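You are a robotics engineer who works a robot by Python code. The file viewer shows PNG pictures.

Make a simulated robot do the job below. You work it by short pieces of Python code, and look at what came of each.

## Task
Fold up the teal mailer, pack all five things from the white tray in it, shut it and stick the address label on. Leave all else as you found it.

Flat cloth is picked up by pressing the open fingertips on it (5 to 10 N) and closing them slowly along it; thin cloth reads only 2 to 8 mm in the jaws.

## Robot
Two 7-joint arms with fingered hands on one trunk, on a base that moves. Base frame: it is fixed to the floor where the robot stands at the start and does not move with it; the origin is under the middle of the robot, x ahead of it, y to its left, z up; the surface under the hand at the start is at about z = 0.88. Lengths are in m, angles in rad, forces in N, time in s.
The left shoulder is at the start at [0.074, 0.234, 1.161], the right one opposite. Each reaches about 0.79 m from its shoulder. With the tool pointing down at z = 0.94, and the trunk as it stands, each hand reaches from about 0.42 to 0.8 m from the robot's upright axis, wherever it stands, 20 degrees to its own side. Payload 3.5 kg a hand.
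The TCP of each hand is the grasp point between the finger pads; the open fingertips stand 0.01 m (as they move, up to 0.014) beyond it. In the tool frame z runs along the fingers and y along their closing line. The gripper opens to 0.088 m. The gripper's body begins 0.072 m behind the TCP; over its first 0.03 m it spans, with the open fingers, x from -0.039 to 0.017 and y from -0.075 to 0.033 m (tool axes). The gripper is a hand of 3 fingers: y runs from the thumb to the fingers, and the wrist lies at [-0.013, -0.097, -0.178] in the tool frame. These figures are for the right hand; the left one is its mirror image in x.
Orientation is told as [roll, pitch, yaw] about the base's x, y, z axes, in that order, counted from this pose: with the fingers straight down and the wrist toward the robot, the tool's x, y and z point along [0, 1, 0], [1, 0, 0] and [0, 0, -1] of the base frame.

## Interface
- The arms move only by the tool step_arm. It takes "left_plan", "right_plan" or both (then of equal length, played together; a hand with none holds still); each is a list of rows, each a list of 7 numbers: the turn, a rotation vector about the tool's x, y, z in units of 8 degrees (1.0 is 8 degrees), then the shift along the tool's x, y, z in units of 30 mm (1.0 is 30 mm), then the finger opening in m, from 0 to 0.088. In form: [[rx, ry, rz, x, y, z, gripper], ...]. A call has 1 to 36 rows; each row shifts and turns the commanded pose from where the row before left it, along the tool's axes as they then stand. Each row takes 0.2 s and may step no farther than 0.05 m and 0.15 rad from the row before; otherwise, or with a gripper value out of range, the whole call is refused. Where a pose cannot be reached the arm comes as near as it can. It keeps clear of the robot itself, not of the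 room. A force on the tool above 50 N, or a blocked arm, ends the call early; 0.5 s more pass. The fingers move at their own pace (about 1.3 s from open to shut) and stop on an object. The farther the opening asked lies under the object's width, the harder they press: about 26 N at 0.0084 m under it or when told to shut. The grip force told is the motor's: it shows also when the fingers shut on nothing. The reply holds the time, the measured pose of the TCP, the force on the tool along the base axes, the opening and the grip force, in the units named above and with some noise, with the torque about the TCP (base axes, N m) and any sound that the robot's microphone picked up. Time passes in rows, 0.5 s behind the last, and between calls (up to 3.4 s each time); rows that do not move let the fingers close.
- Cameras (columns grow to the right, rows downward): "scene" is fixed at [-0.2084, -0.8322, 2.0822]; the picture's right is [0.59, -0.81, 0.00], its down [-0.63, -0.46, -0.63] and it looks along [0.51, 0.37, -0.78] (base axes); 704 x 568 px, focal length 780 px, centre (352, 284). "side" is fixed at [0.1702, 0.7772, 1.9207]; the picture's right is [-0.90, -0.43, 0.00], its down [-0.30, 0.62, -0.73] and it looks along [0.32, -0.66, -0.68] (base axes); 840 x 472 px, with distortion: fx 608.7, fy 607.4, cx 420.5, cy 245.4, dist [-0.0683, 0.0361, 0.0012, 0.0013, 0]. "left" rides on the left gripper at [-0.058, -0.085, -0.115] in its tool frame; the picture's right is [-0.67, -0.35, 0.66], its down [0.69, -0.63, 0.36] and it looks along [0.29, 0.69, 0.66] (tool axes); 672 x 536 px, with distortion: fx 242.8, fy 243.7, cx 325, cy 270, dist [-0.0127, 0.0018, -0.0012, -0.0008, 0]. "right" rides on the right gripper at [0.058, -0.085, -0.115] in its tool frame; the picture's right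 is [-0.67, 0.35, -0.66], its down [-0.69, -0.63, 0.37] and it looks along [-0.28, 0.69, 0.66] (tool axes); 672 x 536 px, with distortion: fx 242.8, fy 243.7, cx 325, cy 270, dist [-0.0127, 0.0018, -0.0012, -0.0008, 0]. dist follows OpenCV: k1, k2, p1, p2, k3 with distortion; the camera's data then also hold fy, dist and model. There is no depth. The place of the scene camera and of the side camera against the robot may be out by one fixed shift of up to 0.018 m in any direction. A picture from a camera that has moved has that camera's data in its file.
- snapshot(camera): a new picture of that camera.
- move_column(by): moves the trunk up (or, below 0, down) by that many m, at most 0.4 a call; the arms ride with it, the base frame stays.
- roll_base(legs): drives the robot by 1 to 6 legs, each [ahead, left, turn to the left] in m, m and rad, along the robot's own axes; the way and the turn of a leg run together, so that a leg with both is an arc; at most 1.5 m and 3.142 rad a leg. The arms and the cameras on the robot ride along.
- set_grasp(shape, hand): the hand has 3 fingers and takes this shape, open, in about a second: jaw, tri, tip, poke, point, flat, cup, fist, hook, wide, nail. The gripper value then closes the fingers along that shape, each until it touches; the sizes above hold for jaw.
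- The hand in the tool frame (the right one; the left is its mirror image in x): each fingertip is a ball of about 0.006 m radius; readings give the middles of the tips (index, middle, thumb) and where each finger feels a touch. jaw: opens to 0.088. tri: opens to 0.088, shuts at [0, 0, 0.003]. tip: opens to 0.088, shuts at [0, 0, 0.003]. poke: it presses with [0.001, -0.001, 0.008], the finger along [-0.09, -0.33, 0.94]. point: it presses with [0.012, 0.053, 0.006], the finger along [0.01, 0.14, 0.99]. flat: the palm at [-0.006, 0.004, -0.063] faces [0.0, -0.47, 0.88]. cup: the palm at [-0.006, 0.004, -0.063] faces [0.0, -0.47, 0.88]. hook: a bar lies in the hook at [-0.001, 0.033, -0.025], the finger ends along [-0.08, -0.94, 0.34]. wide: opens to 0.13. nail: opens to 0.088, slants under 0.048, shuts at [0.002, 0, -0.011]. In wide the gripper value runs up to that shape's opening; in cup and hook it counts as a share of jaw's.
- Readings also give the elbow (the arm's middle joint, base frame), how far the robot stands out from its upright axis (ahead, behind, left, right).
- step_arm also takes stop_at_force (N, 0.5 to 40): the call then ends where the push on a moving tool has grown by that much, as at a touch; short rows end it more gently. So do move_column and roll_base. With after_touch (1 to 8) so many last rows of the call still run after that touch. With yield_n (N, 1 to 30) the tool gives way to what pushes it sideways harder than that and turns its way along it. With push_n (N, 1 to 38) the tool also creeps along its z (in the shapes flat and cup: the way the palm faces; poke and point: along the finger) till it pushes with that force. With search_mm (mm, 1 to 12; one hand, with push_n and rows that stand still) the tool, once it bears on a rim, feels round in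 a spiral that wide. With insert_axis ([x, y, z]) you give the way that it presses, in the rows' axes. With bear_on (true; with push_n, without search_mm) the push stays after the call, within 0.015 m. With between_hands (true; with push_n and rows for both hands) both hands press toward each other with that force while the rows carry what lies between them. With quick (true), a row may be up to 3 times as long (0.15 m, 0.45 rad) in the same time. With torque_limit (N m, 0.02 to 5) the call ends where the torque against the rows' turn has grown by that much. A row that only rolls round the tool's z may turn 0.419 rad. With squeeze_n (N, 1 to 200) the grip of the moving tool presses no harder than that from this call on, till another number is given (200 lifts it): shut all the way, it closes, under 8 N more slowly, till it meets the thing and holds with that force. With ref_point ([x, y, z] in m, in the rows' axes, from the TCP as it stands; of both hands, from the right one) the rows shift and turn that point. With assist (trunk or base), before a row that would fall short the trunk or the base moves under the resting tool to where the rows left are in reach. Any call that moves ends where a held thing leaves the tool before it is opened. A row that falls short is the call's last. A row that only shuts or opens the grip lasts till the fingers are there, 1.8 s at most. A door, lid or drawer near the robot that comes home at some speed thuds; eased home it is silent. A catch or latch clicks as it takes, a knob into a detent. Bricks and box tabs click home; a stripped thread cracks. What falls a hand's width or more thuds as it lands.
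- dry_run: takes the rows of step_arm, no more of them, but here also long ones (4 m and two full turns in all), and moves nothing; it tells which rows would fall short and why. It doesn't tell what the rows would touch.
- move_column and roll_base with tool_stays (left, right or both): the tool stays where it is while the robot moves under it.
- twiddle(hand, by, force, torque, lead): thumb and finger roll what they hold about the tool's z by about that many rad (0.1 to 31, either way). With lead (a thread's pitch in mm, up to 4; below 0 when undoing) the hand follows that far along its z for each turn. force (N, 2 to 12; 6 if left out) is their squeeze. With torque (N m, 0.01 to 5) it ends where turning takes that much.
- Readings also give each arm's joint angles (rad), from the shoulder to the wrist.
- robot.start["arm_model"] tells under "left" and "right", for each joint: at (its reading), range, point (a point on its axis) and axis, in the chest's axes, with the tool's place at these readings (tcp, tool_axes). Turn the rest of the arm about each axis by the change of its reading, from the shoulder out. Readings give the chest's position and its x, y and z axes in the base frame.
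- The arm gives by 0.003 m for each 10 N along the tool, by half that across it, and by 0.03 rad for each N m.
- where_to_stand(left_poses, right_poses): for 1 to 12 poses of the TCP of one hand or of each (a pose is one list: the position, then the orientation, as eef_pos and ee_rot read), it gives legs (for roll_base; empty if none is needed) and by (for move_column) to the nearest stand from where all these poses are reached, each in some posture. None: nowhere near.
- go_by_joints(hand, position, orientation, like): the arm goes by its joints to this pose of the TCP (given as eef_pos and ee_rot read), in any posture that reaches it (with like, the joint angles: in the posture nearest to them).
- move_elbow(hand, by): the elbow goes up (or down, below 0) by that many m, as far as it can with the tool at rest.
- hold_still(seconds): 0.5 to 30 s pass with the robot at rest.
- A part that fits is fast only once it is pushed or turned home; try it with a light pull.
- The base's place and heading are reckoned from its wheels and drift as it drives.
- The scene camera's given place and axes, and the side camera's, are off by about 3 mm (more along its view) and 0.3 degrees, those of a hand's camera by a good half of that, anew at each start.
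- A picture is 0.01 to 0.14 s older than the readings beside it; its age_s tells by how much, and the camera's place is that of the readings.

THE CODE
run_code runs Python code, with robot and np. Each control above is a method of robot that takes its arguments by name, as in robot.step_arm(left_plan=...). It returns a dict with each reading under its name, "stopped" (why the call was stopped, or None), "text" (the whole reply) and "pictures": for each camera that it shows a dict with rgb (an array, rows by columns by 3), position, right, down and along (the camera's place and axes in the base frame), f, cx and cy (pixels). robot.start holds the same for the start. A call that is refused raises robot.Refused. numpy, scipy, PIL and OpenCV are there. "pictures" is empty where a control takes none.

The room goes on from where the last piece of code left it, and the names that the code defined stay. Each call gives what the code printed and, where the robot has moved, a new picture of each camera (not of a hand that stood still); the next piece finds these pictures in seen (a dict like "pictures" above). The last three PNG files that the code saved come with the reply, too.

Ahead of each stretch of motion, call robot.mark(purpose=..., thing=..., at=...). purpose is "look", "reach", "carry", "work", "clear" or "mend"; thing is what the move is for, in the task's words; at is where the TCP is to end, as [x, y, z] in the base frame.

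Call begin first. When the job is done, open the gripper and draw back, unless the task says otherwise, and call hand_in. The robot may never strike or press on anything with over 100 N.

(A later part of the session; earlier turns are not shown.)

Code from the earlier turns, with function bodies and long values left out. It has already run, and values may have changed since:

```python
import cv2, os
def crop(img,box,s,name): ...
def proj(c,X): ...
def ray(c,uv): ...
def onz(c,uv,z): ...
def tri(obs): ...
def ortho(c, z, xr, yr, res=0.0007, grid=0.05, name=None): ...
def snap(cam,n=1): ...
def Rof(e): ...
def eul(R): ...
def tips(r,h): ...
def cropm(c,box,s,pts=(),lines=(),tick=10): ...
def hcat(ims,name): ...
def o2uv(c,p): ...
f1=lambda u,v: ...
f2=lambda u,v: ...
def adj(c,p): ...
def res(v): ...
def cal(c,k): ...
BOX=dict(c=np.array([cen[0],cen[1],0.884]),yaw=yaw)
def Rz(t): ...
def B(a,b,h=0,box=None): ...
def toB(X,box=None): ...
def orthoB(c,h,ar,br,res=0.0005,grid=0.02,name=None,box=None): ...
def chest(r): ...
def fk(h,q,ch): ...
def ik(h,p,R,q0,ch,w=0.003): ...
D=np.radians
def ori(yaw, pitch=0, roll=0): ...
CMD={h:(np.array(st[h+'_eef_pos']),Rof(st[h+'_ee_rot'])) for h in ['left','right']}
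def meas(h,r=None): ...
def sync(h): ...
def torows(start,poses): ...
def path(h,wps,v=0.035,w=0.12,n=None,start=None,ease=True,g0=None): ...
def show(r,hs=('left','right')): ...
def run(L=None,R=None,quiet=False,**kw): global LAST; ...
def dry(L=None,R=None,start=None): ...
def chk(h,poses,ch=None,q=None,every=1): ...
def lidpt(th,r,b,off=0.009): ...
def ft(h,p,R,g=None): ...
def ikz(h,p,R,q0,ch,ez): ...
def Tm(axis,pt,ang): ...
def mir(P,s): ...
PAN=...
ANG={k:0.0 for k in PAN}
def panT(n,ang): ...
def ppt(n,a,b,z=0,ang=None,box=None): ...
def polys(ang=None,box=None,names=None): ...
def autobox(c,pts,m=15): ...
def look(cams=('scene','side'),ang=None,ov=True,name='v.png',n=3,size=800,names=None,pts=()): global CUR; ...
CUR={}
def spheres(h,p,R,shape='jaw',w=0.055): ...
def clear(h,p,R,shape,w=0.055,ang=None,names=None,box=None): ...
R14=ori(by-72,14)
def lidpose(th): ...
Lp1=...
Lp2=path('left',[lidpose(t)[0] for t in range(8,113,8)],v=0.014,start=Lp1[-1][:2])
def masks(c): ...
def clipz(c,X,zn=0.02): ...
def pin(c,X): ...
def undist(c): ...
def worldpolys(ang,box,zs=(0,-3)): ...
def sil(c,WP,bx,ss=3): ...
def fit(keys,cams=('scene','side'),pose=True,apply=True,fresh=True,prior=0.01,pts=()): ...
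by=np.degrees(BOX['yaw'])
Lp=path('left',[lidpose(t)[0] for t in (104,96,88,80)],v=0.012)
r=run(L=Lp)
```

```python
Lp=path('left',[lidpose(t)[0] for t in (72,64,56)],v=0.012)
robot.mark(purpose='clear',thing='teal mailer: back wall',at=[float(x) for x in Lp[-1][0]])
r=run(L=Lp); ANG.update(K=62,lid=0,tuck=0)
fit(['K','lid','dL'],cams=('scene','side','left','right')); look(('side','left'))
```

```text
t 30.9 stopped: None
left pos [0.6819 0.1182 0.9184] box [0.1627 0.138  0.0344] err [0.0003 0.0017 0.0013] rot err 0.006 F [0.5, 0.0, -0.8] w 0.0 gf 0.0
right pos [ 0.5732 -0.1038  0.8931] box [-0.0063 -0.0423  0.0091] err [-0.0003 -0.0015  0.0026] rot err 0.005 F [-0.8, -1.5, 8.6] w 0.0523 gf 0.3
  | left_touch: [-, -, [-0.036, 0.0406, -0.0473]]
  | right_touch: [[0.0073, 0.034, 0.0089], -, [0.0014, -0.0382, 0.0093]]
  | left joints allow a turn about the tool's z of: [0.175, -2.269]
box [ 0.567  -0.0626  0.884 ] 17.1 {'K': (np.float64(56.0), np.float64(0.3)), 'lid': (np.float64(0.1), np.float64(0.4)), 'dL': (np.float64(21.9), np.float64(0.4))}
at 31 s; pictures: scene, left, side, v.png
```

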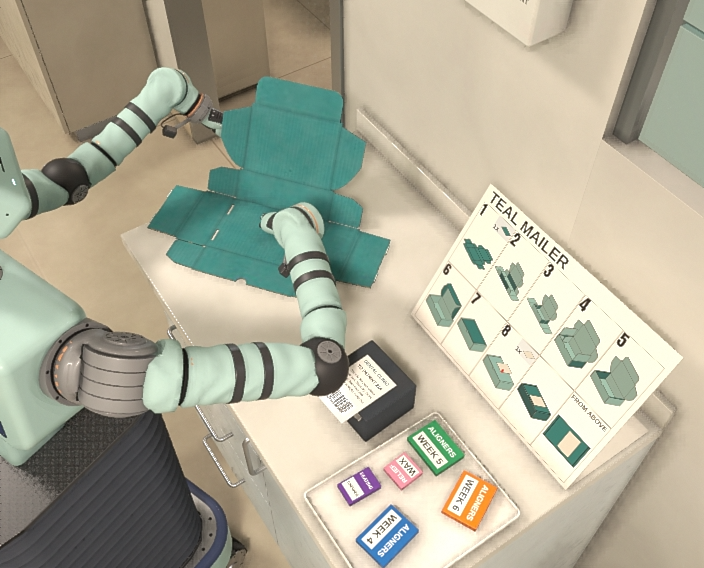

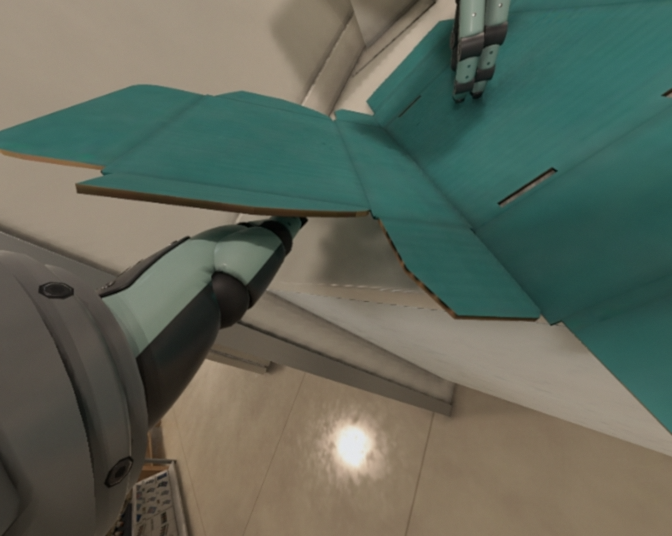

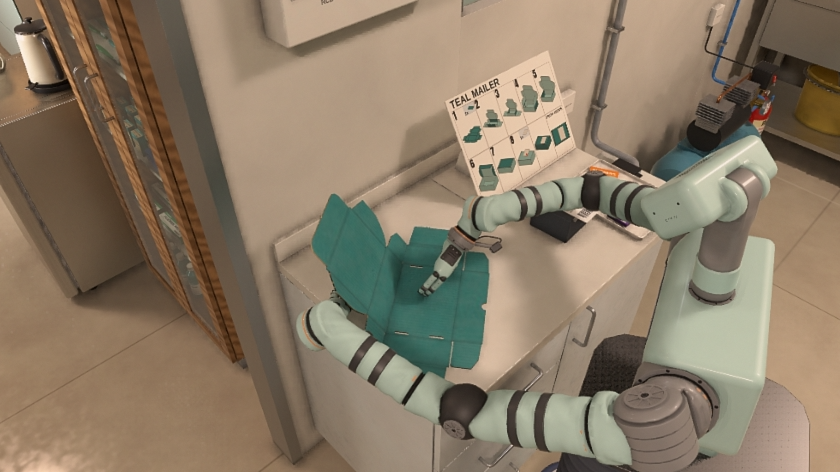

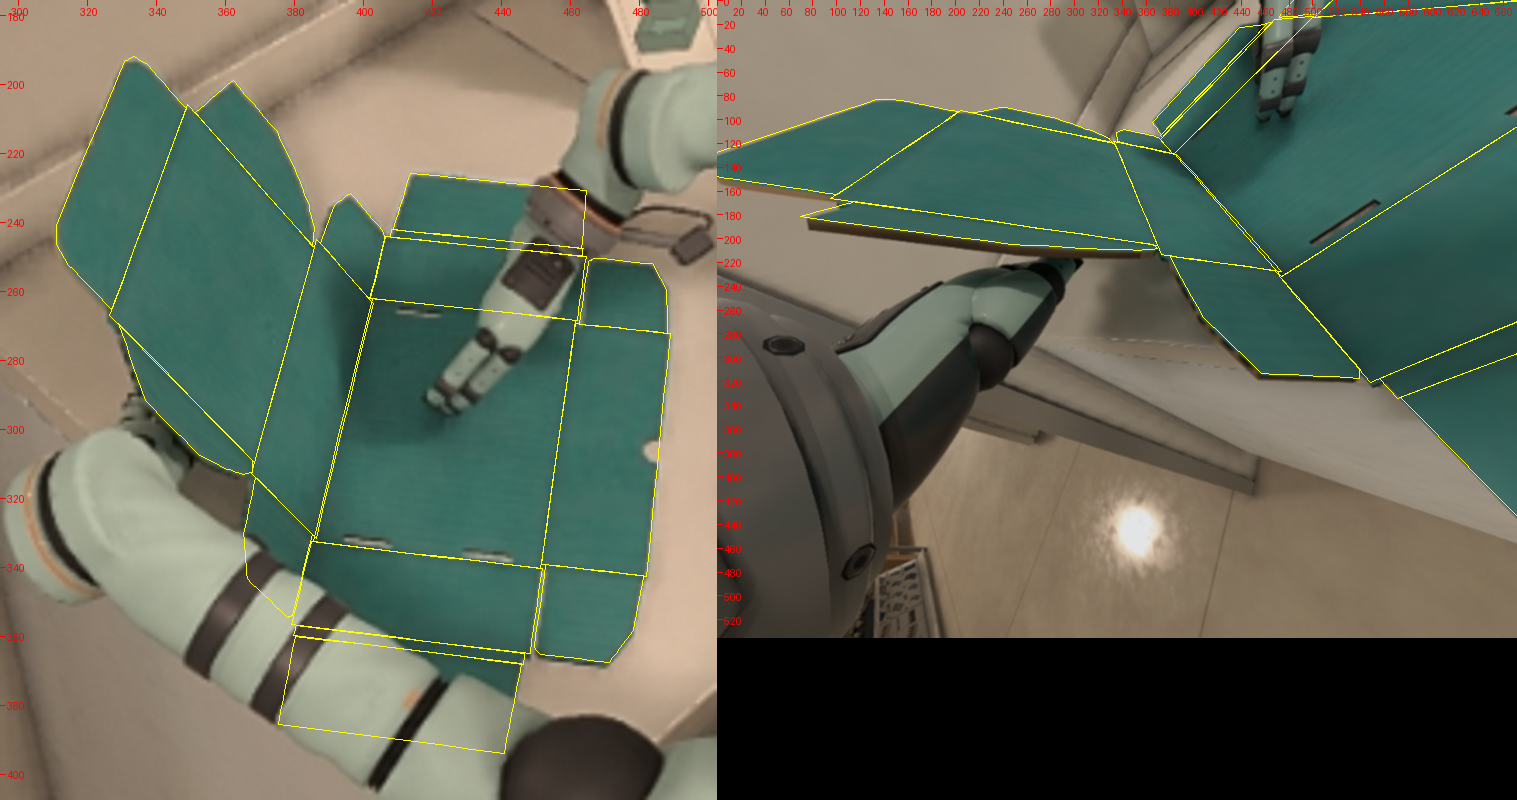

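```python
r=robot.hold_still(seconds=4); LAST=r; print(r['text'])
```

```text
time_s: 34.9
left_eef_pos: [0.6817, 0.1183, 0.9185]
left_ee_rot: [0.001, -0.16, -1.052]
left_ft_force: [0.8, 0.1, -0.3]
left_mean force: [0.33, -0.02, -0.26]
left_torque: [0.0, 0.05, 0.02]
left_grip_width: 0.0
left_gripper_force: 0.1
left_shape: flat
left_fingertips: [[-0.0097, 0.0791, -0.0187], [0.0089, 0.0872, -0.0129], [-0.0335, 0.0477, -0.0394]]
left_touch: [-, -, [-0.0402, 0.0455, -0.0435]]
left_joint angles: [1.176, 0.239, 0.124, 0.838, 1.314, -1.648, -0.443]
left_elbow: [0.3476, 0.2486, 1.0221]
right_eef_pos: [0.5732, -0.1038, 0.8931]
right_ee_rot: [-0.493, -0.034, 1.566]
right_ft_force: [0.3, -0.9, 8.3]
right_mean force: [-0.44, -0.94, 8.87]
right_torque: [0.16, -0.02, 0.0]
right_grip_width: 0.0523
right_gripper_force: 0.4
right_shape: jaw
right_fingertips: [[0.0044, 0.0317, 0.0033], [-0.0095, 0.0334, 0.0031], [-0.0024, -0.0339, 0.0022]]
right_touch: [[0.0076, 0.034, 0.0084], -, [0.0007, -0.0384, 0.0095]]
right_joint angles: [1.021, 0.855, -0.86, 1.658, 1.595, -0.977, -0.63]
right_elbow: [0.2932, -0.4095, 1.0414]
trunk travel left (down, up): [-0.226, 0.228]
robot x, y, heading: [-0.0002, -0.0, 0.004]
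stands out: [0.738, 0.23, 0.309, 0.483]
chest position: [0.0149, -0.0003, 1.1494]
chest axes: [[0.99, 0.0, -0.1409], [0.0, 1.0, 0.0003], [0.1409, -0.0003, 0.99]]
at 35 s; pictures: scene, side
```

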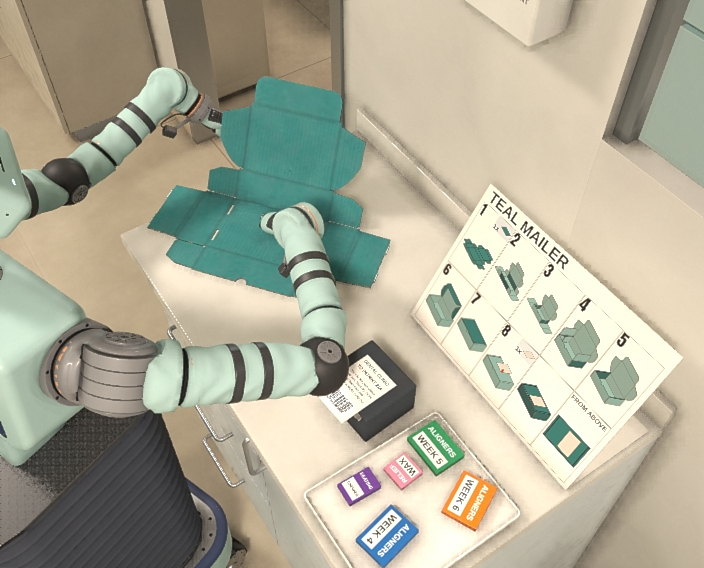

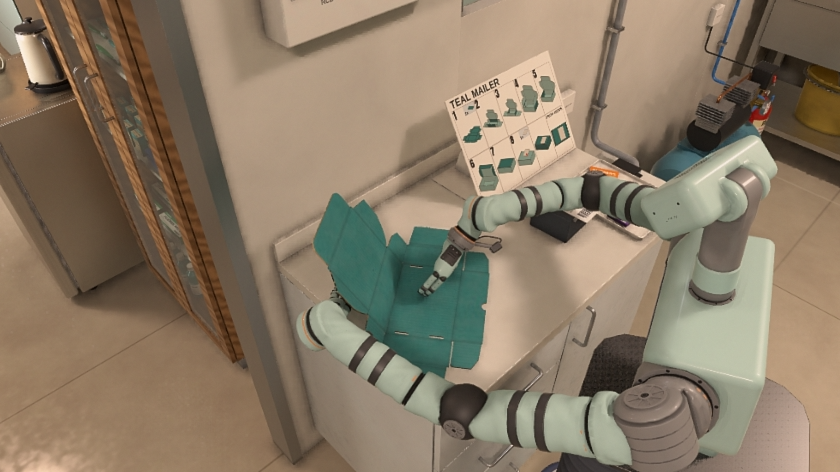

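```python
by=np.degrees(BOX['yaw'])
RH3=ori(by+25,0,0); H3=B(0.0,-0.216,0.003)
print(min((min(v[0] for v in clear('right',H3,RH3,'jaw',w=0.085,ang=dict(K=K,dR=0),names=['K','lid','tuck','dR','eKR']).values()),K) for K in range(50,180,5)))
Rp=path('right',[(B(-0.005,-0.055,0.03),ori(by+68,2,-25),0.06),(B(0,-0.19,0.04),ori(by+32,0,-4),0.085),(B(0,-0.216,0.016),RH3,0.085)],v=0.025)
qr=chk('right',Rp+[(H3,RH3)],every=4); print(fk('right',qr,chest(LAST))[2][5])
def lidpose(th,dL=22):
    r=np.interp(th,[56,110,150],[0.112,0.10,0.074]); b=np.interp(th,[56,120],[0.058,0.04]); R=ori(by+np.interp(th,[0,40,95],[-72,-72,-90]),np.interp(th,[0,90,150],[14,6,-8]))
    def f(off):
        p=ft('left',lidpt(th,r,b,off),R); return min(v[0] for v in clear('left',p[0],R,'flat',ang=dict(K=th,dL=dL),names=['lid','K']).values())
    off=0.06
    while f(off)>0.3 and off>0: off-=0.001
    return ft('left',lidpt(th,r,b,off),R),off
for th in [60,90,110,130,150,170]:
    p,off=lidpose(th); print(th,round(off,3),clear('left',p[0],p[1],'flat',ang=dict(K=th,dL=22),names=['K','lid','dL','eKL','oL','iL']))
q=chk('left',[lidpose(t)[0] for t in range(60,171,10)],every=2); print(fk('left',q,chest(LAST))[2][5])
```

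```text
(7.1, 130)
0 err 0.000 0.00 [ 1.04  0.86 -0.86  1.64  1.63 -1.   -0.62] elbow [ 0.297 -0.406  1.048]
4 err 0.000 0.00 [ 1.1   0.96 -0.85  1.54  1.74 -1.08 -0.33] elbow [ 0.295 -0.424  1.078]
8 err 0.000 0.00 [ 1.14  1.   -0.87  1.3   1.87 -1.16 -0.11] elbow [ 0.295 -0.43   1.095]
11 err 0.000 0.00 [ 1.1   0.97 -0.86  1.21  1.86 -1.1  -0.13] elbow [ 0.293 -0.427  1.08 ]
[ 0.5671 -0.3435  1.0648]
60 0.055 {'K': (32.7, 26), 'lid': (-0.1, 25), 'dL': (-0.7, 25), 'eKL': (39.2, 26), 'oL': (100.1, 26), 'iL': (118.1, 21)}
90 0.043 {'K': (45.9, 11), 'lid': (-0.6, 26), 'dL': (0.9, 25), 'eKL': (57.0, 26), 'oL': (118.6, 10), 'iL': (140.6, 4)}
110 0.032 {'K': (39.5, 11), 'lid': (-0.2, 26), 'dL': (3.8, 25), 'eKL': (64.7, 9), 'oL': (117.6, 11), 'iL': (143.9, 4)}
130 0.017 {'K': (21.9, 18), 'lid': (-0.1, 26), 'dL': (8.2, 25), 'eKL': (55.5, 8), 'oL': (96.5, 10), 'iL': (127.3, 4)}
150 0.008 {'K': (6.1, 18), 'lid': (0.1, 11), 'dL': (18.9, 25), 'eKL': (45.8, 8), 'oL': (70.9, 9), 'iL': (105.5, 4)}
170 0.005 {'K': (0.3, 18), 'lid': (0.4, 18), 'dL': (28.3, 26), 'eKL': (42.1, 14), 'oL': (50.3, 8), 'iL': (84.5, 4)}
0 err 0.000 0.00 [ 1.21  0.24  0.12  0.8   1.32 -1.66 -0.45] elbow [0.349 0.247 1.033]
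2 err 0.000 0.00 [ 1.21  0.23  0.11  0.93  1.44 -1.88 -0.33] elbow [0.349 0.245 1.032]
4 err 0.000 0.00 [ 1.16  0.22  0.05  1.13  1.56 -2.08 -0.14] elbow [0.342 0.244 1.018]
6 err 0.000 0.00 [ 1.07  0.2  -0.06  1.35  1.62 -2.2   0.09] elbow [0.328 0.244 0.993]
8 err 0.000 0.00 [ 0.99  0.19 -0.14  1.46  1.61 -2.25  0.19] elbow [0.313 0.244 0.972]
10 err 0.000 0.00 [ 0.94  0.17 -0.18  1.49  1.56 -2.24  0.19] elbow [0.302 0.242 0.958]
11 err 0.000 0.00 [ 0.91  0.16 -0.18  1.5   1.52 -2.22  0.16] elbow [0.295 0.241 0.95 ]
[0.5204 0.1286 1.0877]
at 35 s; pictures: none, as the robot has not moved
```

```python
robot.mark(purpose='reach',thing='teal mailer: right side panel, to hold it down',at=[float(x) for x in H3])
Rp+= [(B(0,-0.216,h),RH3,0.085) for h in (0.011,0.007,0.004,0.002)]
r=run(R=Rp); print(r['right_elbow'])
fit(['K','lid','dL'],cams=('scene','side','left'))
```

```text
t 38.4 stopped: None
left pos [0.6787 0.1177 0.9178] box [0.1598 0.1395 0.0338] err [-0.0029  0.0012  0.0007] rot err 0.006 F [1.1, -0.2, -0.3] w 0.0 gf 0.1
right pos [ 0.6318 -0.2681  0.891 ] box [ 0.0016 -0.2154  0.007 ] err [0.0013 0.001  0.005 ] rot err 0.016 F [-1.2, -1.4, 12.3] w 0.0784 gf 0.1
  | left_touch: [-, -, [-0.0361, 0.0393, -0.0487]]
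  | right_touch: [-, [-0.0081, 0.0493, 0.0094], [-0.0001, -0.0501, 0.0071]]
  | right joints allow a turn about the tool's z of: [2.618, -0.698]
[0.2885, -0.4311, 1.0793]
box [ 0.5639 -0.0643  0.884 ] 18.46 {'K': (np.float64(56.7), np.float64(0.3)), 'lid': (np.float64(-2.3), np.float64(0.4)), 'dL': (np.float64(21.1), np.float64(0.5))}
at 39 s; pictures: scene, right, side
```

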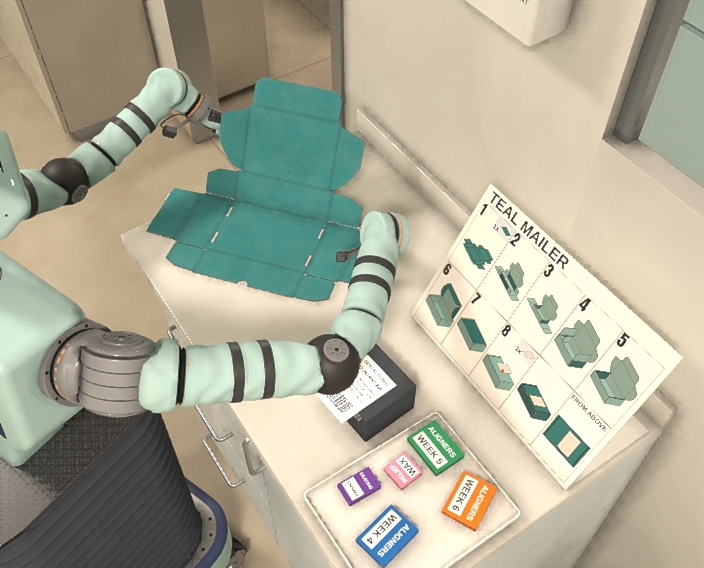

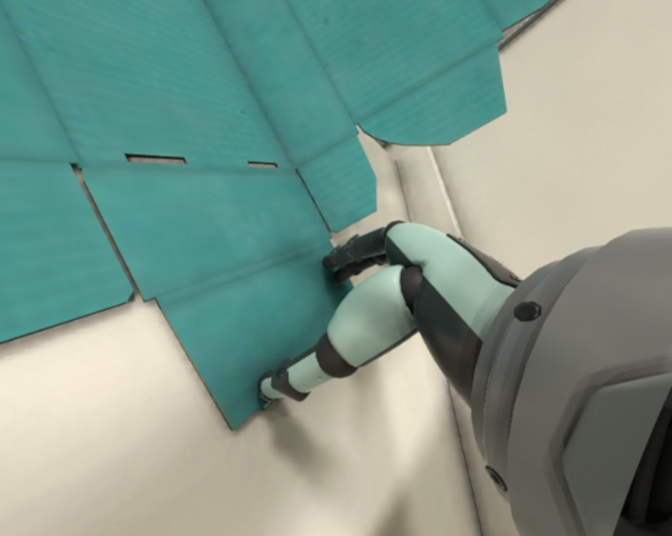

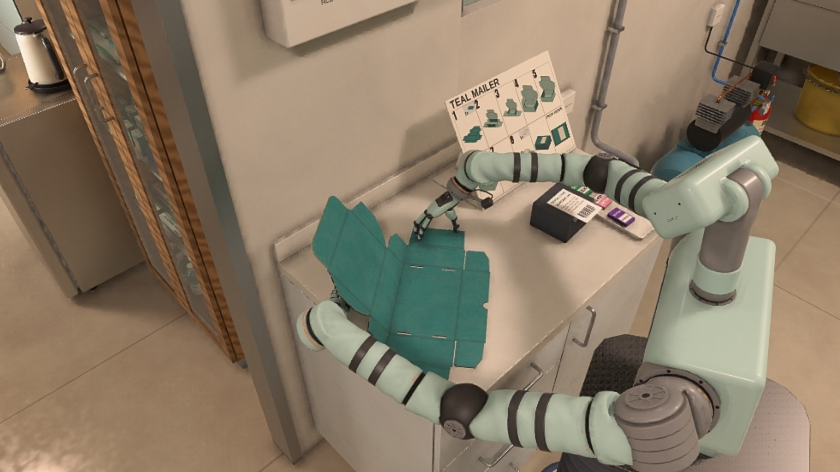

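```python
by=np.degrees(BOX['yaw'])
Lp=path('left',[lidpose(t)[0] for t in range(66,141,8)],v=0.015)
robot.mark(purpose='work',thing='teal mailer: crease the back wall right over',at=[float(x) for x in lidpose(168)[0][0]])
r=run(L=Lp); ANG.update(K=138,lid=0)
fit(['K','lid','dL'],cams=('scene','side','left','right')); look(('side','left'))
```

```text
t 42.7 stopped: None
left pos [0.5372 0.0613 0.9394] box [0.0144 0.1276 0.0554] err [-0.0032  0.0016  0.0011] rot err 0.005 F [1.9, -0.2, 1.3] w 0.0 gf 0.1
right pos [ 0.6317 -0.2686  0.891 ] box [-0.0004 -0.2153  0.007 ] err [0.0012 0.0005 0.005 ] rot err 0.018 F [-1.8, -1.7, 14.6] w 0.0834 gf 0.1
  | left_touch: [[-0.0123, 0.0791, -0.0145], -, [-0.0404, 0.0489, -0.0345]]
  | right_touch: [-, [-0.0083, 0.0505, 0.0096], [-0.0005, -0.0493, 0.0066]]
  | left joints allow a turn about the tool's z of: [1.571, -1.92]
box [ 0.5618 -0.0627  0.884 ] 18.6 {'K': (np.float64(138.6), np.float64(0.3)), 'lid': (np.float64(0.8), np.float64(0.5)), 'dL': (np.float64(6.7), np.float64(2.2))}
at 43 s; pictures: scene, right, left, side, v.png
```

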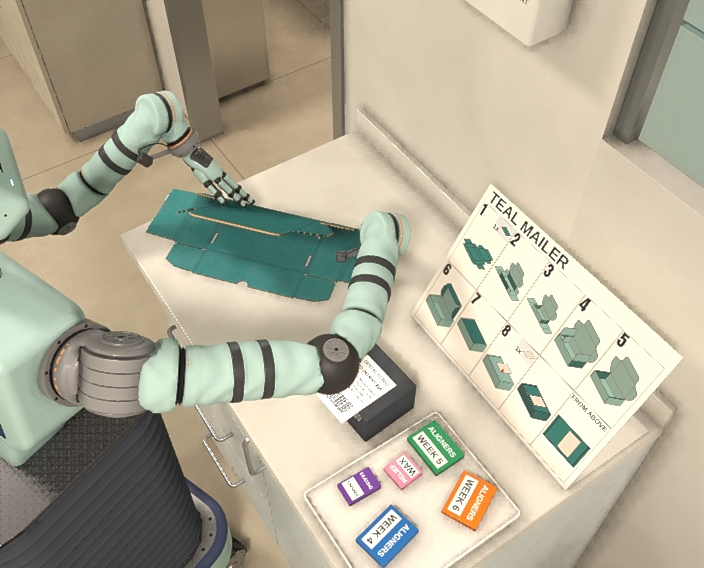

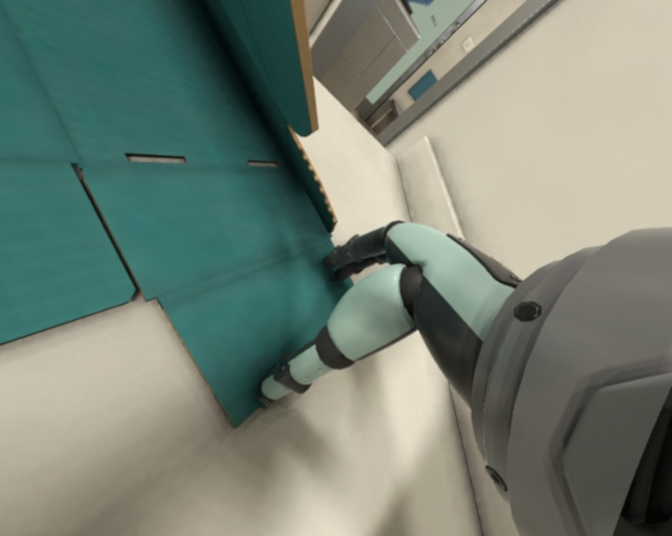

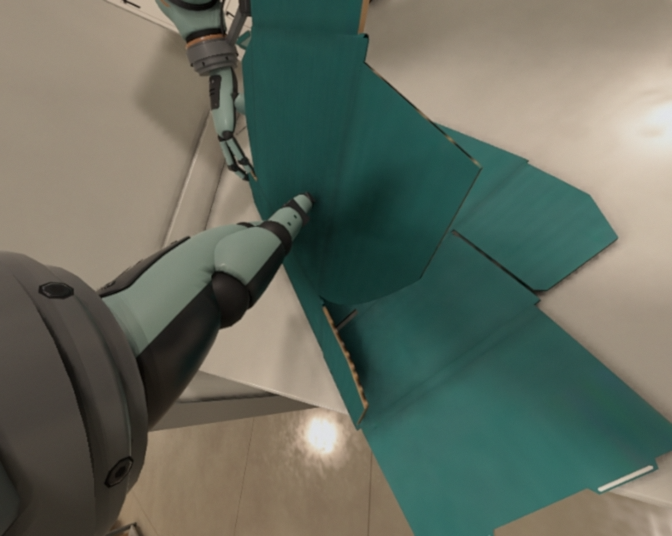

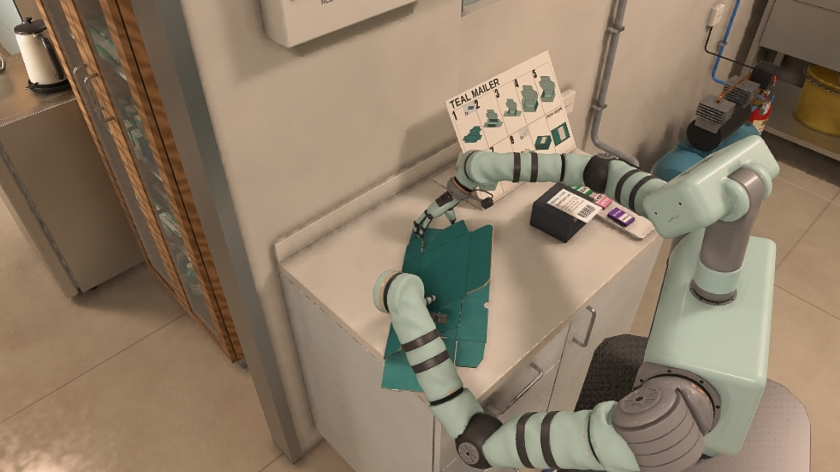

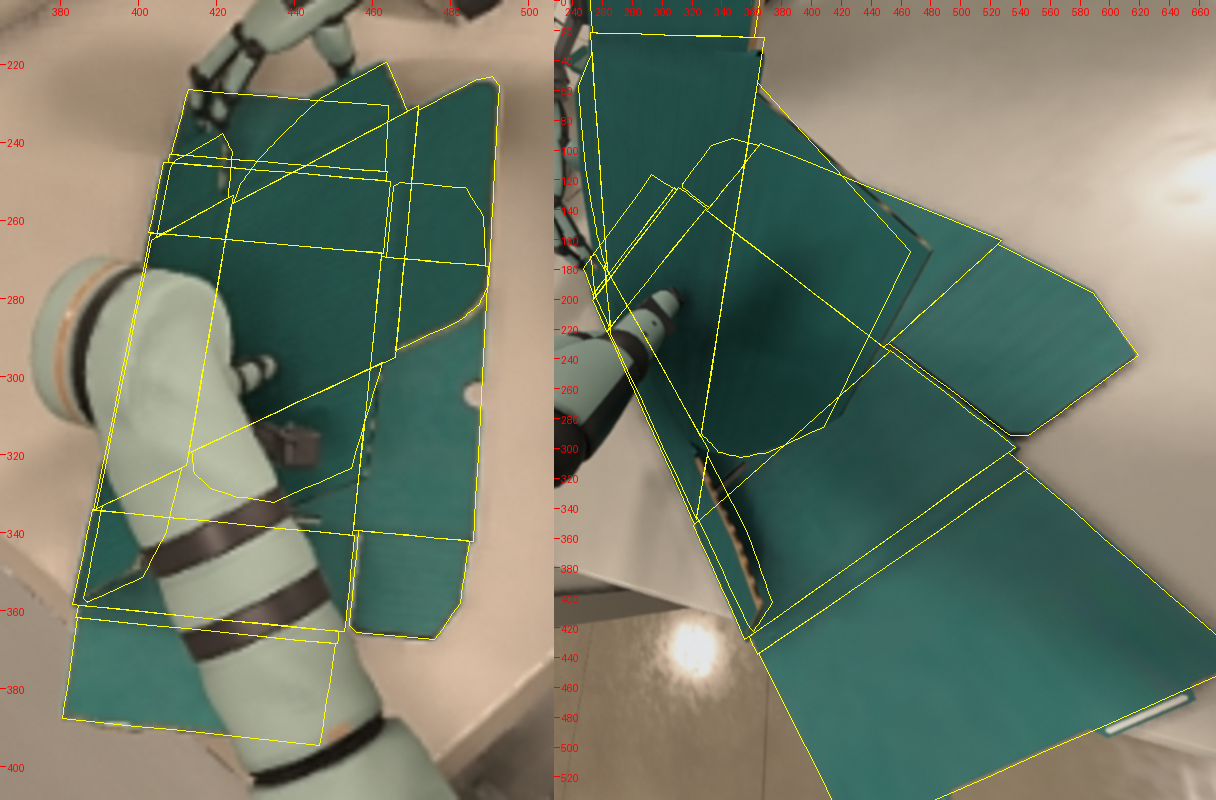

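```python
ANG.update(dL=21)
def lidpose(th,dL=22):
    r=np.interp(th,[56,110,138,155],[0.112,0.10,0.08,0.058]); b=np.interp(th,[56,120],[0.058,0.04]); R=ori(by+np.interp(th,[0,40,95],[-72,-72,-90]),np.interp(th,[0,90,150],[14,6,-10]))
    def f(off):
        p=ft('left',lidpt(th,r,b,off),R); return min(v[0] for v in clear('left',p[0],R,'flat',ang=dict(K=th,dL=dL),names=['lid','K']).values())
    off=0.06
    while f(off)>0.3 and off>0: off-=0.001
    return ft('left',lidpt(th,r,b,off),R),off
Lp=path('left',[lidpose(t)[0] for t in (146,154,162,170)],v=0.008)
r=run(L=Lp,stop_at_force=12); ANG.update(K=165,lid=5)
fit(['K','lid'],cams=('scene','side','left','right'),pose=False); look(('right','left'))
r=robot.hold_still(seconds=2); print(r['left_mean force'])
r=robot.hold_still(seconds=2); print(r['left_mean force'])
```

```text
t 44.6 stopped: stopped in row 6 (left hand): the force on the tool changed by as much as was asked; the commanded pose now lies on the row's line, as far along as the tool got
left pos [0.5407 0.0636 0.9229] box [0.0203 0.1264 0.0389] err [0. 0. 0.] rot err 0.0 F [1.7, 0.5, 4.9] w 0.0 gf 0.1
right pos [ 0.6335 -0.2693  0.8898] box [ 0.0021 -0.2187  0.0058] err [ 0.003  -0.0002  0.0038] rot err 0.028 F [-0.2, -0.6, 3.1] w 0.0803 gf 0.0
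  | left_touch: [[-0.011, 0.0833, -0.019], -, [-0.0394, 0.0488, -0.0324]]
  | right_touch: [-, [-0.007, 0.051, 0.0107], [0.0014, -0.051, 0.007]]
  | left joints allow a turn about the tool's z of: [1.396, -1.92]
  | stopped in row 6 (left hand): the force on the tool changed by as much as was asked; the commanded pose now lies on the row's line, as far along as the tool got
box [ 0.5618 -0.0627  0.884 ] 18.6 {'K': (np.float64(140.1), np.float64(0.4)), 'lid': (np.float64(9.7), np.float64(0.6))}
[1.87, -1.15, 6.19]
[2.01, -1.15, 5.87]
at 49 s; pictures: scene, right, left, side, v.png
```

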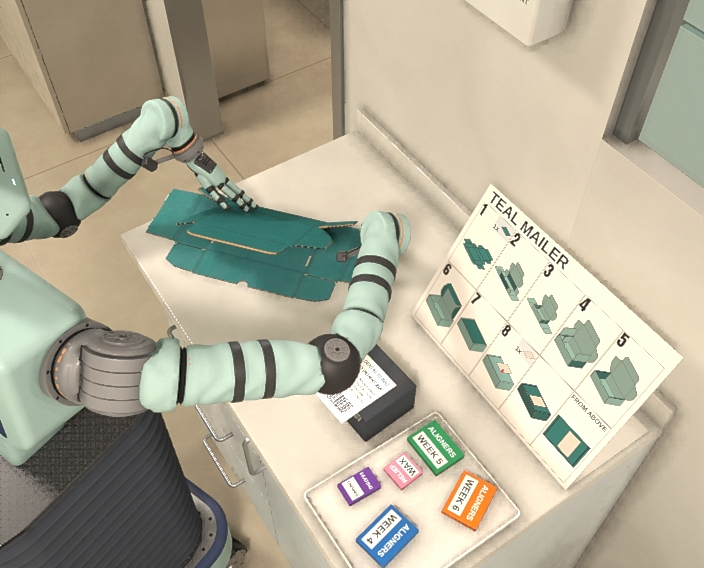

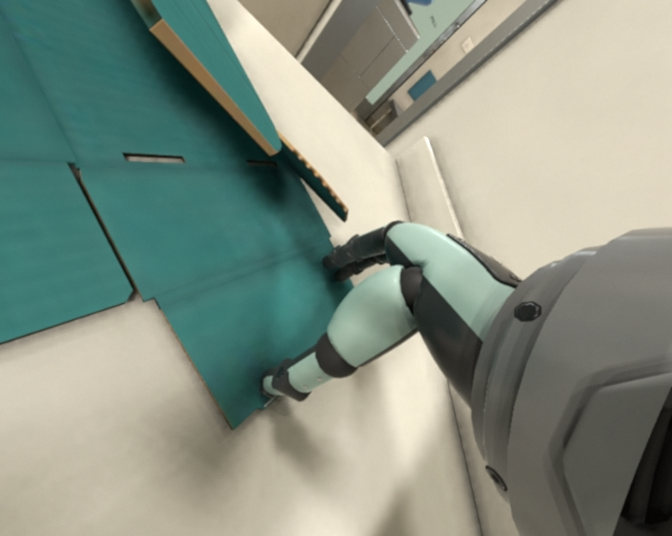

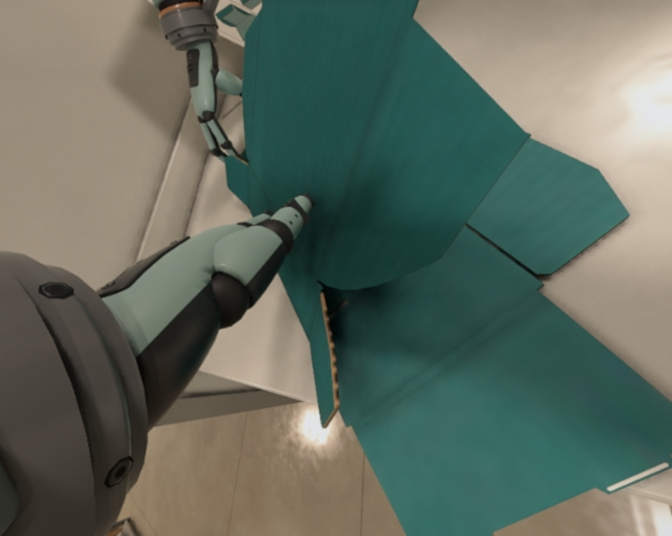

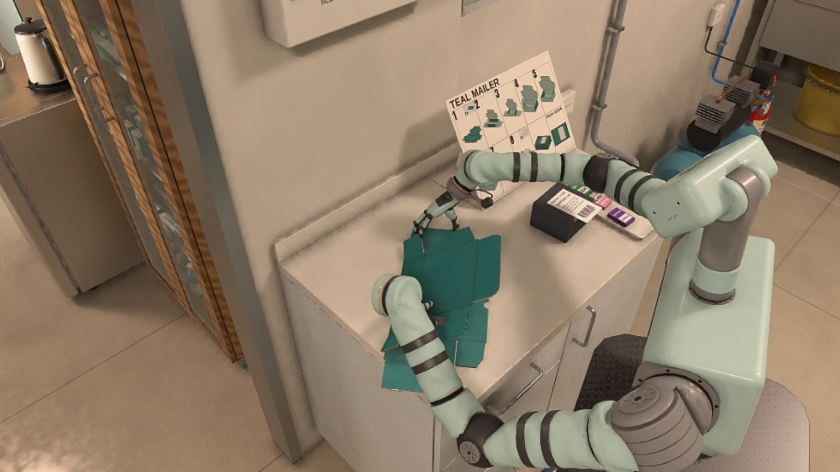

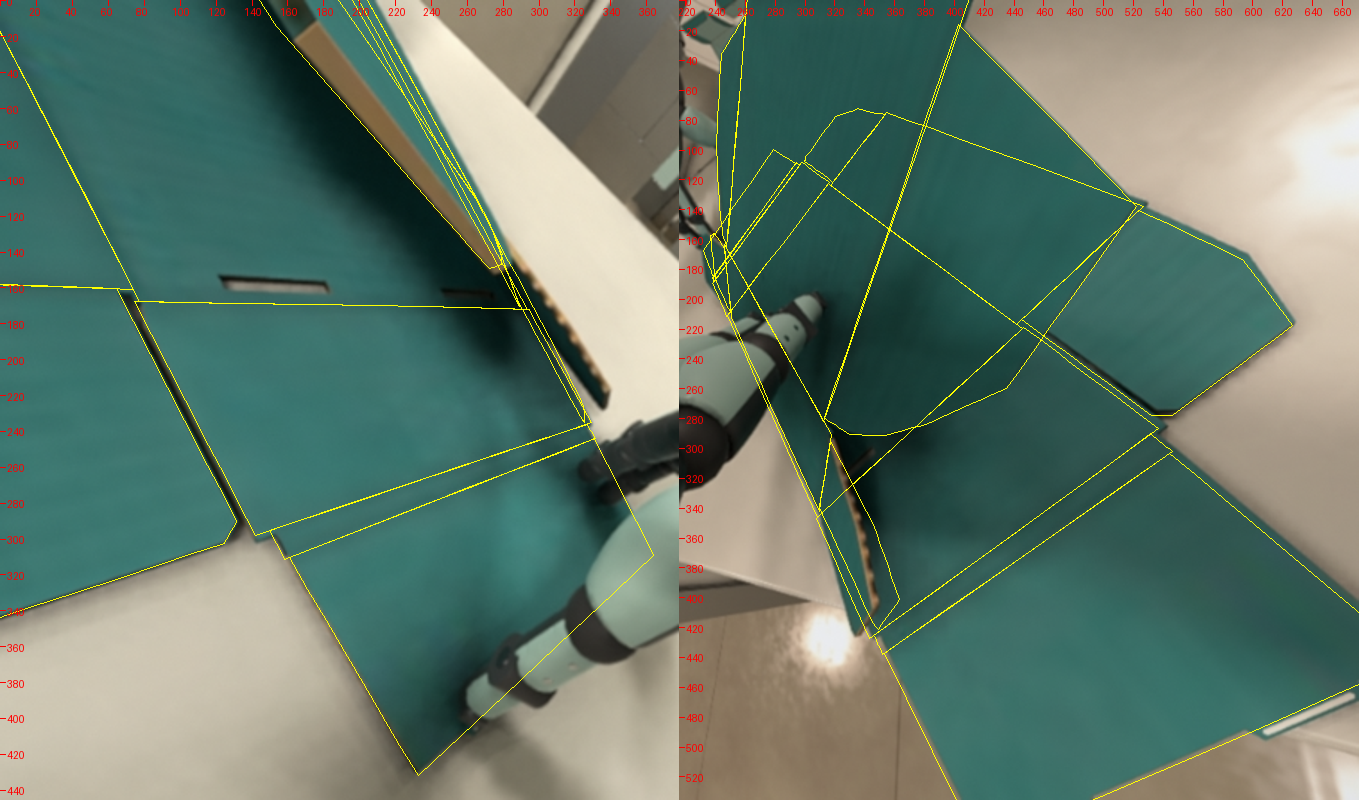

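```python
LAST=r; show(r); sync('right'); sync('left')
pr,Rr=CMD['right']
Rp=[(pr-np.array([0,0,d]),Rr,0.085) for d in (0.0015,0.003,0.0035)]
Lp=path('left',[lidpose(t)[0] for t in range(130,57,-8)],v=0.015)
robot.mark(purpose='clear',thing='teal mailer: back wall',at=[float(x) for x in Lp[-1][0]])
r=run(L=Lp,R=Rp); ANG.update(K=66,lid=3)
fit(['K','lid','dL','eKL','eKR'],cams=('scene','side','left','right')); look(('side','left'))
```

```text
t 48.8 stopped: None
left pos [0.5409 0.0644 0.921 ] box [0.0208 0.1271 0.037 ] err [ 0.0002  0.0008 -0.0019] rot err 0.01 F [1.4, 0.4, 5.6] w 0.0806 gf 0.0
right pos [ 0.6336 -0.2694  0.8896] box [ 0.0022 -0.2188  0.0056] err [ 0.0031 -0.0003  0.0036] rot err 0.021 F [1.0, -0.2, 2.9] w 0.0742 gf 0.0
  | left_mean force: [2.01, -1.15, 5.87]
  | left_touch: [[-0.012, 0.0813, -0.0164], -, -]
  | right_mean force: [0.17, -0.25, 4.57]
  | right_touch: [-, [-0.0071, 0.0517, 0.0094], [0.002, -0.0511, 0.0069]]
t 52.3 stopped: None
left pos [0.6703 0.1175 0.9214] box [0.1603 0.1362 0.0374] err [ 0.0003 -0.      0.0002] rot err 0.009 F [0.3, 0.3, 0.9] w 0.0 gf 0.1
right pos [ 0.6339 -0.269   0.8898] box [ 0.0026 -0.2185  0.0058] err [0.0003 0.0004 0.0037] rot err 0.007 F [-2.8, -1.3, 10.6] w 0.0748 gf 0.0
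  | right_touch: [-, [-0.0076, 0.0499, 0.0101], [0.0032, -0.0506, 0.007]]
  | left joints allow a turn about the tool's z of: [0.349, -2.443]
  | right joints allow a turn about the tool's z of: [2.618, -0.698]
box [ 0.5594 -0.0631  0.884 ] 19.12 {'K': (np.float64(80.0), np.float64(0.3)), 'lid': (np.float64(1.9), np.float64(0.4)), 'dL': (np.float64(21.5), np.float64(5.0)), 'eKL': (np.float64(-2.3), np.float64(1.1)), 'eKR': (np.float64(-0.0), np.float64(2.1))}
at 56 s; pictures: scene, left, side, v.png
```

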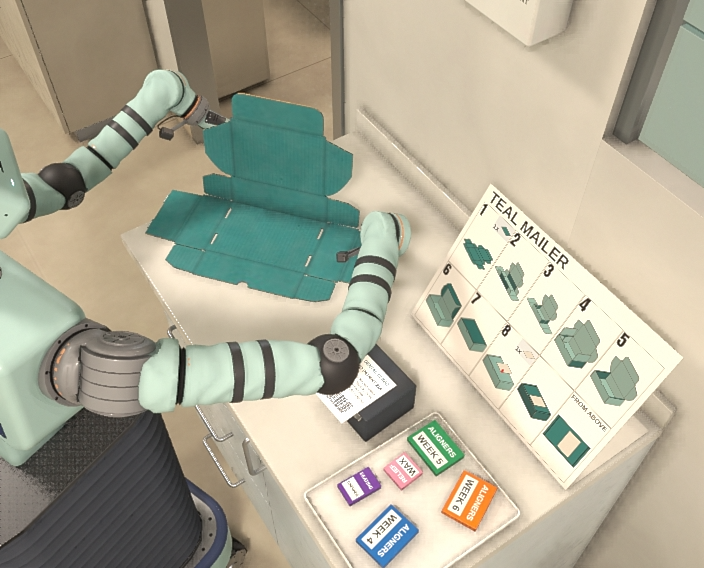

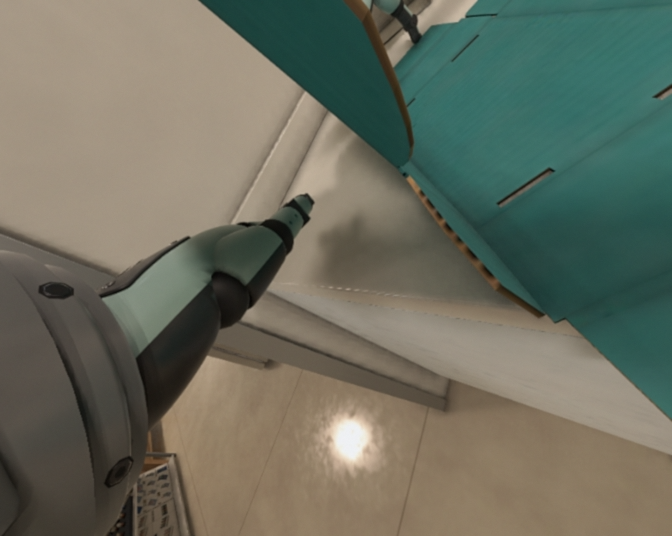

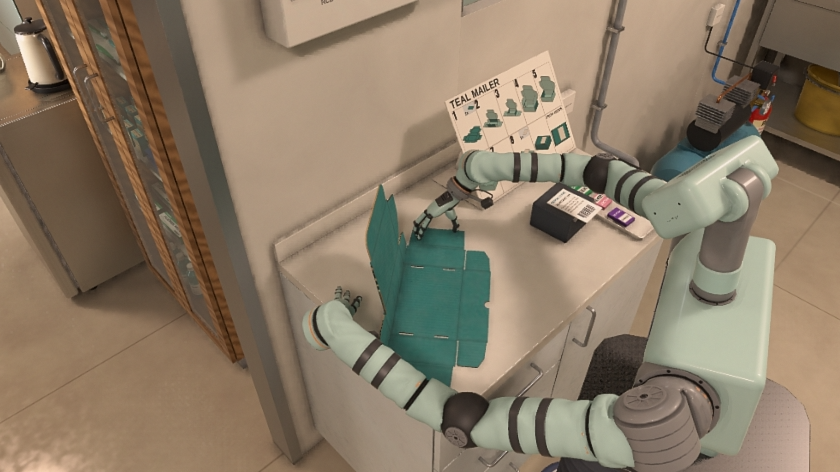

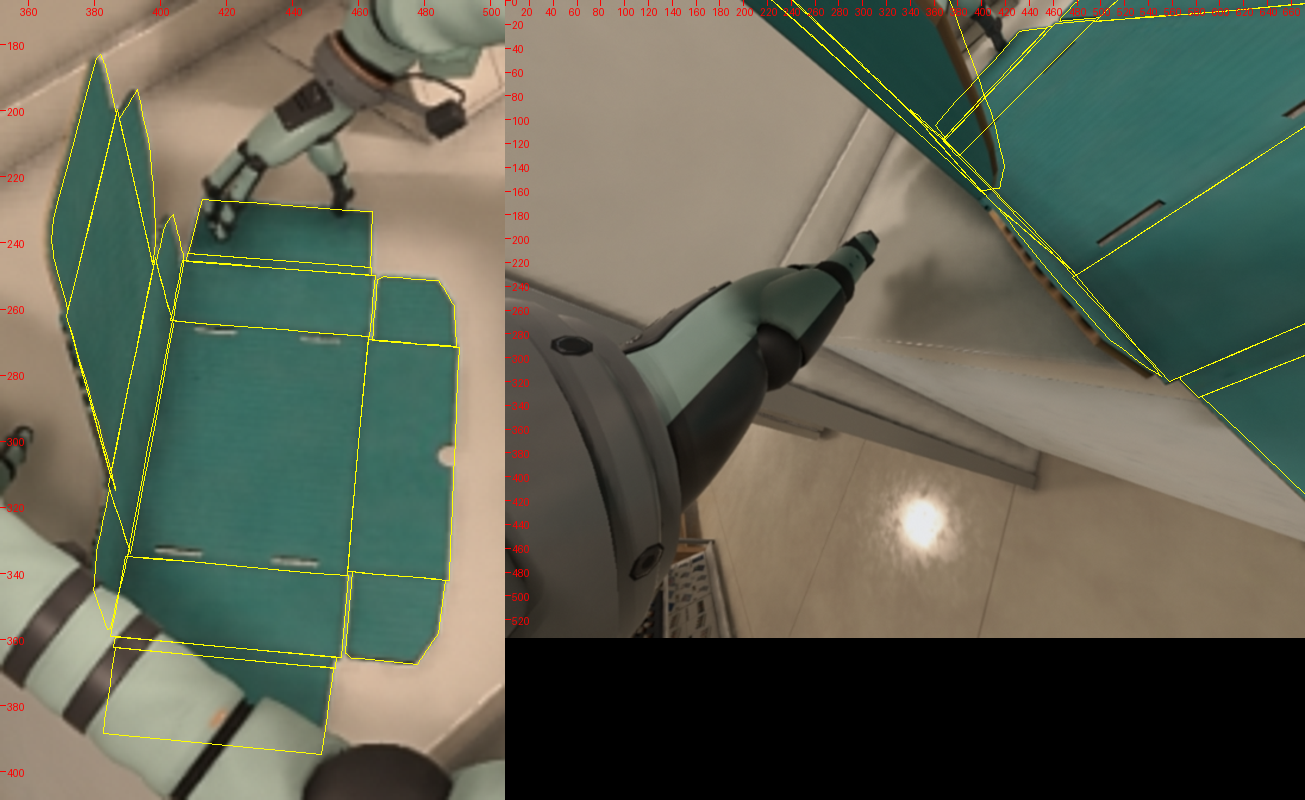

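```python
by=np.degrees(BOX['yaw']); ANG.update(eKL=0,eKR=0,dL=21)
RH4=ori(by+82,0,-4); H4=B(0.02,-0.052,0.002)
def minclear(h,poses,shape,names=None,ang=None,w=None):
    best=(1e9,)
    for i,p in enumerate(poses):
        for n,v in clear(h,p[0],p[1],shape,w=(p[2] if w is None and len(p)>2 and p[2] is not None else (w or 0.055)),ang=ang,names=names).items():
            if v[0]<best[0]: best=(v[0],n,'sphere',v[1],'row',i)
    return best
Rp=path('right',[(B(0.002,-0.21,0.028),ori(by+28),0.08),(B(0.012,-0.12,0.04),ori(by+60,0,-4),0.065),(B(0.02,-0.054,0.018),RH4,0.065)],v=0.025)+[(B(0.02,-0.052,h),RH4,0.065) for h in (0.012,0.007,0.004,0.002)]
print(minclear('right',Rp,'jaw',['K','lid','dR','eKR','tuck']))
for F in (90,120,140): print(F,clear('right',H4,RH4,'jaw',0.065,ang=dict(F=F,K=80),names=['F','eFR','lid','dR']))
Lp=path('left',[ft('left',B(0.16,0.19,0.085),ori(by-72,6)),ft('left',B(0.07,0.235,0.10),ori(by-68,0)),ft('left',np.array([0.40,0.125,0.965]),ori(-28,0))],v=0.03)
print(minclear('left',Lp,'flat'))
ql=chk('left',Lp,every=5); qr=chk('right',Rp,every=5)
NB=dict(c=np.array([0.445,0.0,0.884]),yaw=0.0)
def dragposes(n=14):
    out=[]
    s=np.ones(n); s[0]=s[-1]=.35; s[1]=s[-2]=.75
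    for t in np.cumsum(s)/s.sum():
        bx=dict(c=BOX['c']*(1-t)+NB['c']*t,yaw=BOX['yaw']*(1-t)+NB['yaw']*t)
        out.append((B(0.02,-0.052,0.002,bx),ori(np.degrees(bx['yaw'])+82,0,-4),0.065))
    return out
qr=chk('right',dragposes(),q=qr,every=7)
cp,cR=chest(LAST); ch2=(cp+np.array([-0.10,0,0]),cR)
chk('right',dragposes()[-1:],ch=ch2,q=qr)
chk('left',[ft('left',B(-0.15,0.07,-0.02,NB),ori(-25,8)),ft('left',B(-0.03,0.06,0.04,NB),ori(-25,-5))],ch=ch2,q=ql)
dry(Lp,Rp)
```

```text
(23.1, 'eKR', 'sphere', 18, 'row', 2)
90 {'F': (32.1, 2), 'eFR': (30.9, 2), 'lid': (30.6, 0), 'dR': (29.8, 0)}
120 {'F': (32.3, 22), 'eFR': (36.9, 23), 'lid': (30.6, 0), 'dR': (29.8, 0)}
140 {'F': (18.5, 24), 'eFR': (23.4, 24), 'lid': (30.6, 0), 'dR': (29.8, 0)}
(45.8, 'lid', 'sphere', 26, 'row', 0)
0 err 0.000 0.00 [ 1.13  0.27  0.08  0.94  1.36 -1.69 -0.36] elbow [0.337 0.263 1.013]
5 err 0.000 0.00 [ 0.86  0.46  0.13  1.44  1.6  -2.01  0.01] elbow [0.288 0.341 0.968]
10 err 0.000 0.00 [ 0.57  0.71  0.05  2.1   1.84 -2.14  0.64] elbow [0.21  0.422 0.953]
14 err 0.016 0.08 [ 0.48  0.58 -0.03  2.47  1.91 -2.51  1.3 ] elbow [0.189 0.393 0.916]
15 err 0.027 0.13 [ 0.5   0.46 -0.07  2.47  2.08 -2.82  1.58] elbow [0.196 0.358 0.901]
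16 err 0.032 0.15 [ 0.52  0.47 -0.12  2.47  2.07 -2.82  1.64] elbow [0.2   0.359 0.903]
0 err 0.000 0.00 [ 1.1   0.97 -0.84  1.2   1.88 -1.13 -0.16] elbow [ 0.293 -0.425  1.08 ]
5 err 0.000 0.00 [ 1.2   0.84 -0.81  1.16  2.1  -1.41 -0.5 ] elbow [ 0.321 -0.388  1.084]
10 err 0.000 0.00 [ 1.29  0.59 -0.83  0.94  2.25 -1.66 -0.83] elbow [ 0.351 -0.316  1.075]
14 err 0.000 0.00 [ 1.27  0.57 -0.83  0.92  2.22 -1.64 -0.86] elbow [ 0.35  -0.312  1.067]
0 err 0.000 0.00 [ 1.25  0.58 -0.83  0.96  2.21 -1.62 -0.84] elbow [ 0.348 -0.317  1.065]
7 err 0.000 0.00 [ 1.11  0.75 -0.88  1.53  1.96 -1.35 -0.41] elbow [ 0.316 -0.374  1.047]
13 err 0.000 0.00 [ 1.05  0.81 -0.92  1.84  1.71 -1.24 -0.03] elbow [ 0.302 -0.392  1.041]
0 err 0.000 0.00 [ 1.17  0.63 -0.87  1.33  1.87 -1.32 -0.34] elbow [ 0.235 -0.335  1.047]
0 err 0.009 0.01 [-0.29 -0.36 -0.3   2.47  0.47 -1.72 -0.02] elbow [-0.134  0.127  0.877]
1 err 0.000 0.00 [ 0.54 -0.36  0.03  2.16  0.87 -2.62  0.68] elbow [0.074 0.121 0.892]
left hand would fall short: row 15, 16, 17 (row 15: joint 4 at its end (1 is at the shoulder); short by 0.022 m and 0.035 rad; the last pose is in reach with the trunk moved by 0.05 m; with assist the robot looks for a place from which the rows are in reach)
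left fingertips at the last pose, as now bent (base frame): [[0.39, 0.121, 0.965], [0.409, 0.131, 0.965], [0.352, 0.112, 0.988]]
right fingertips at the last pose, as now bent (base frame): [[0.58, -0.058, 0.884], [0.594, -0.055, 0.884], [0.604, -0.15, 0.885]]
at 58 s; pictures: scene, side
```

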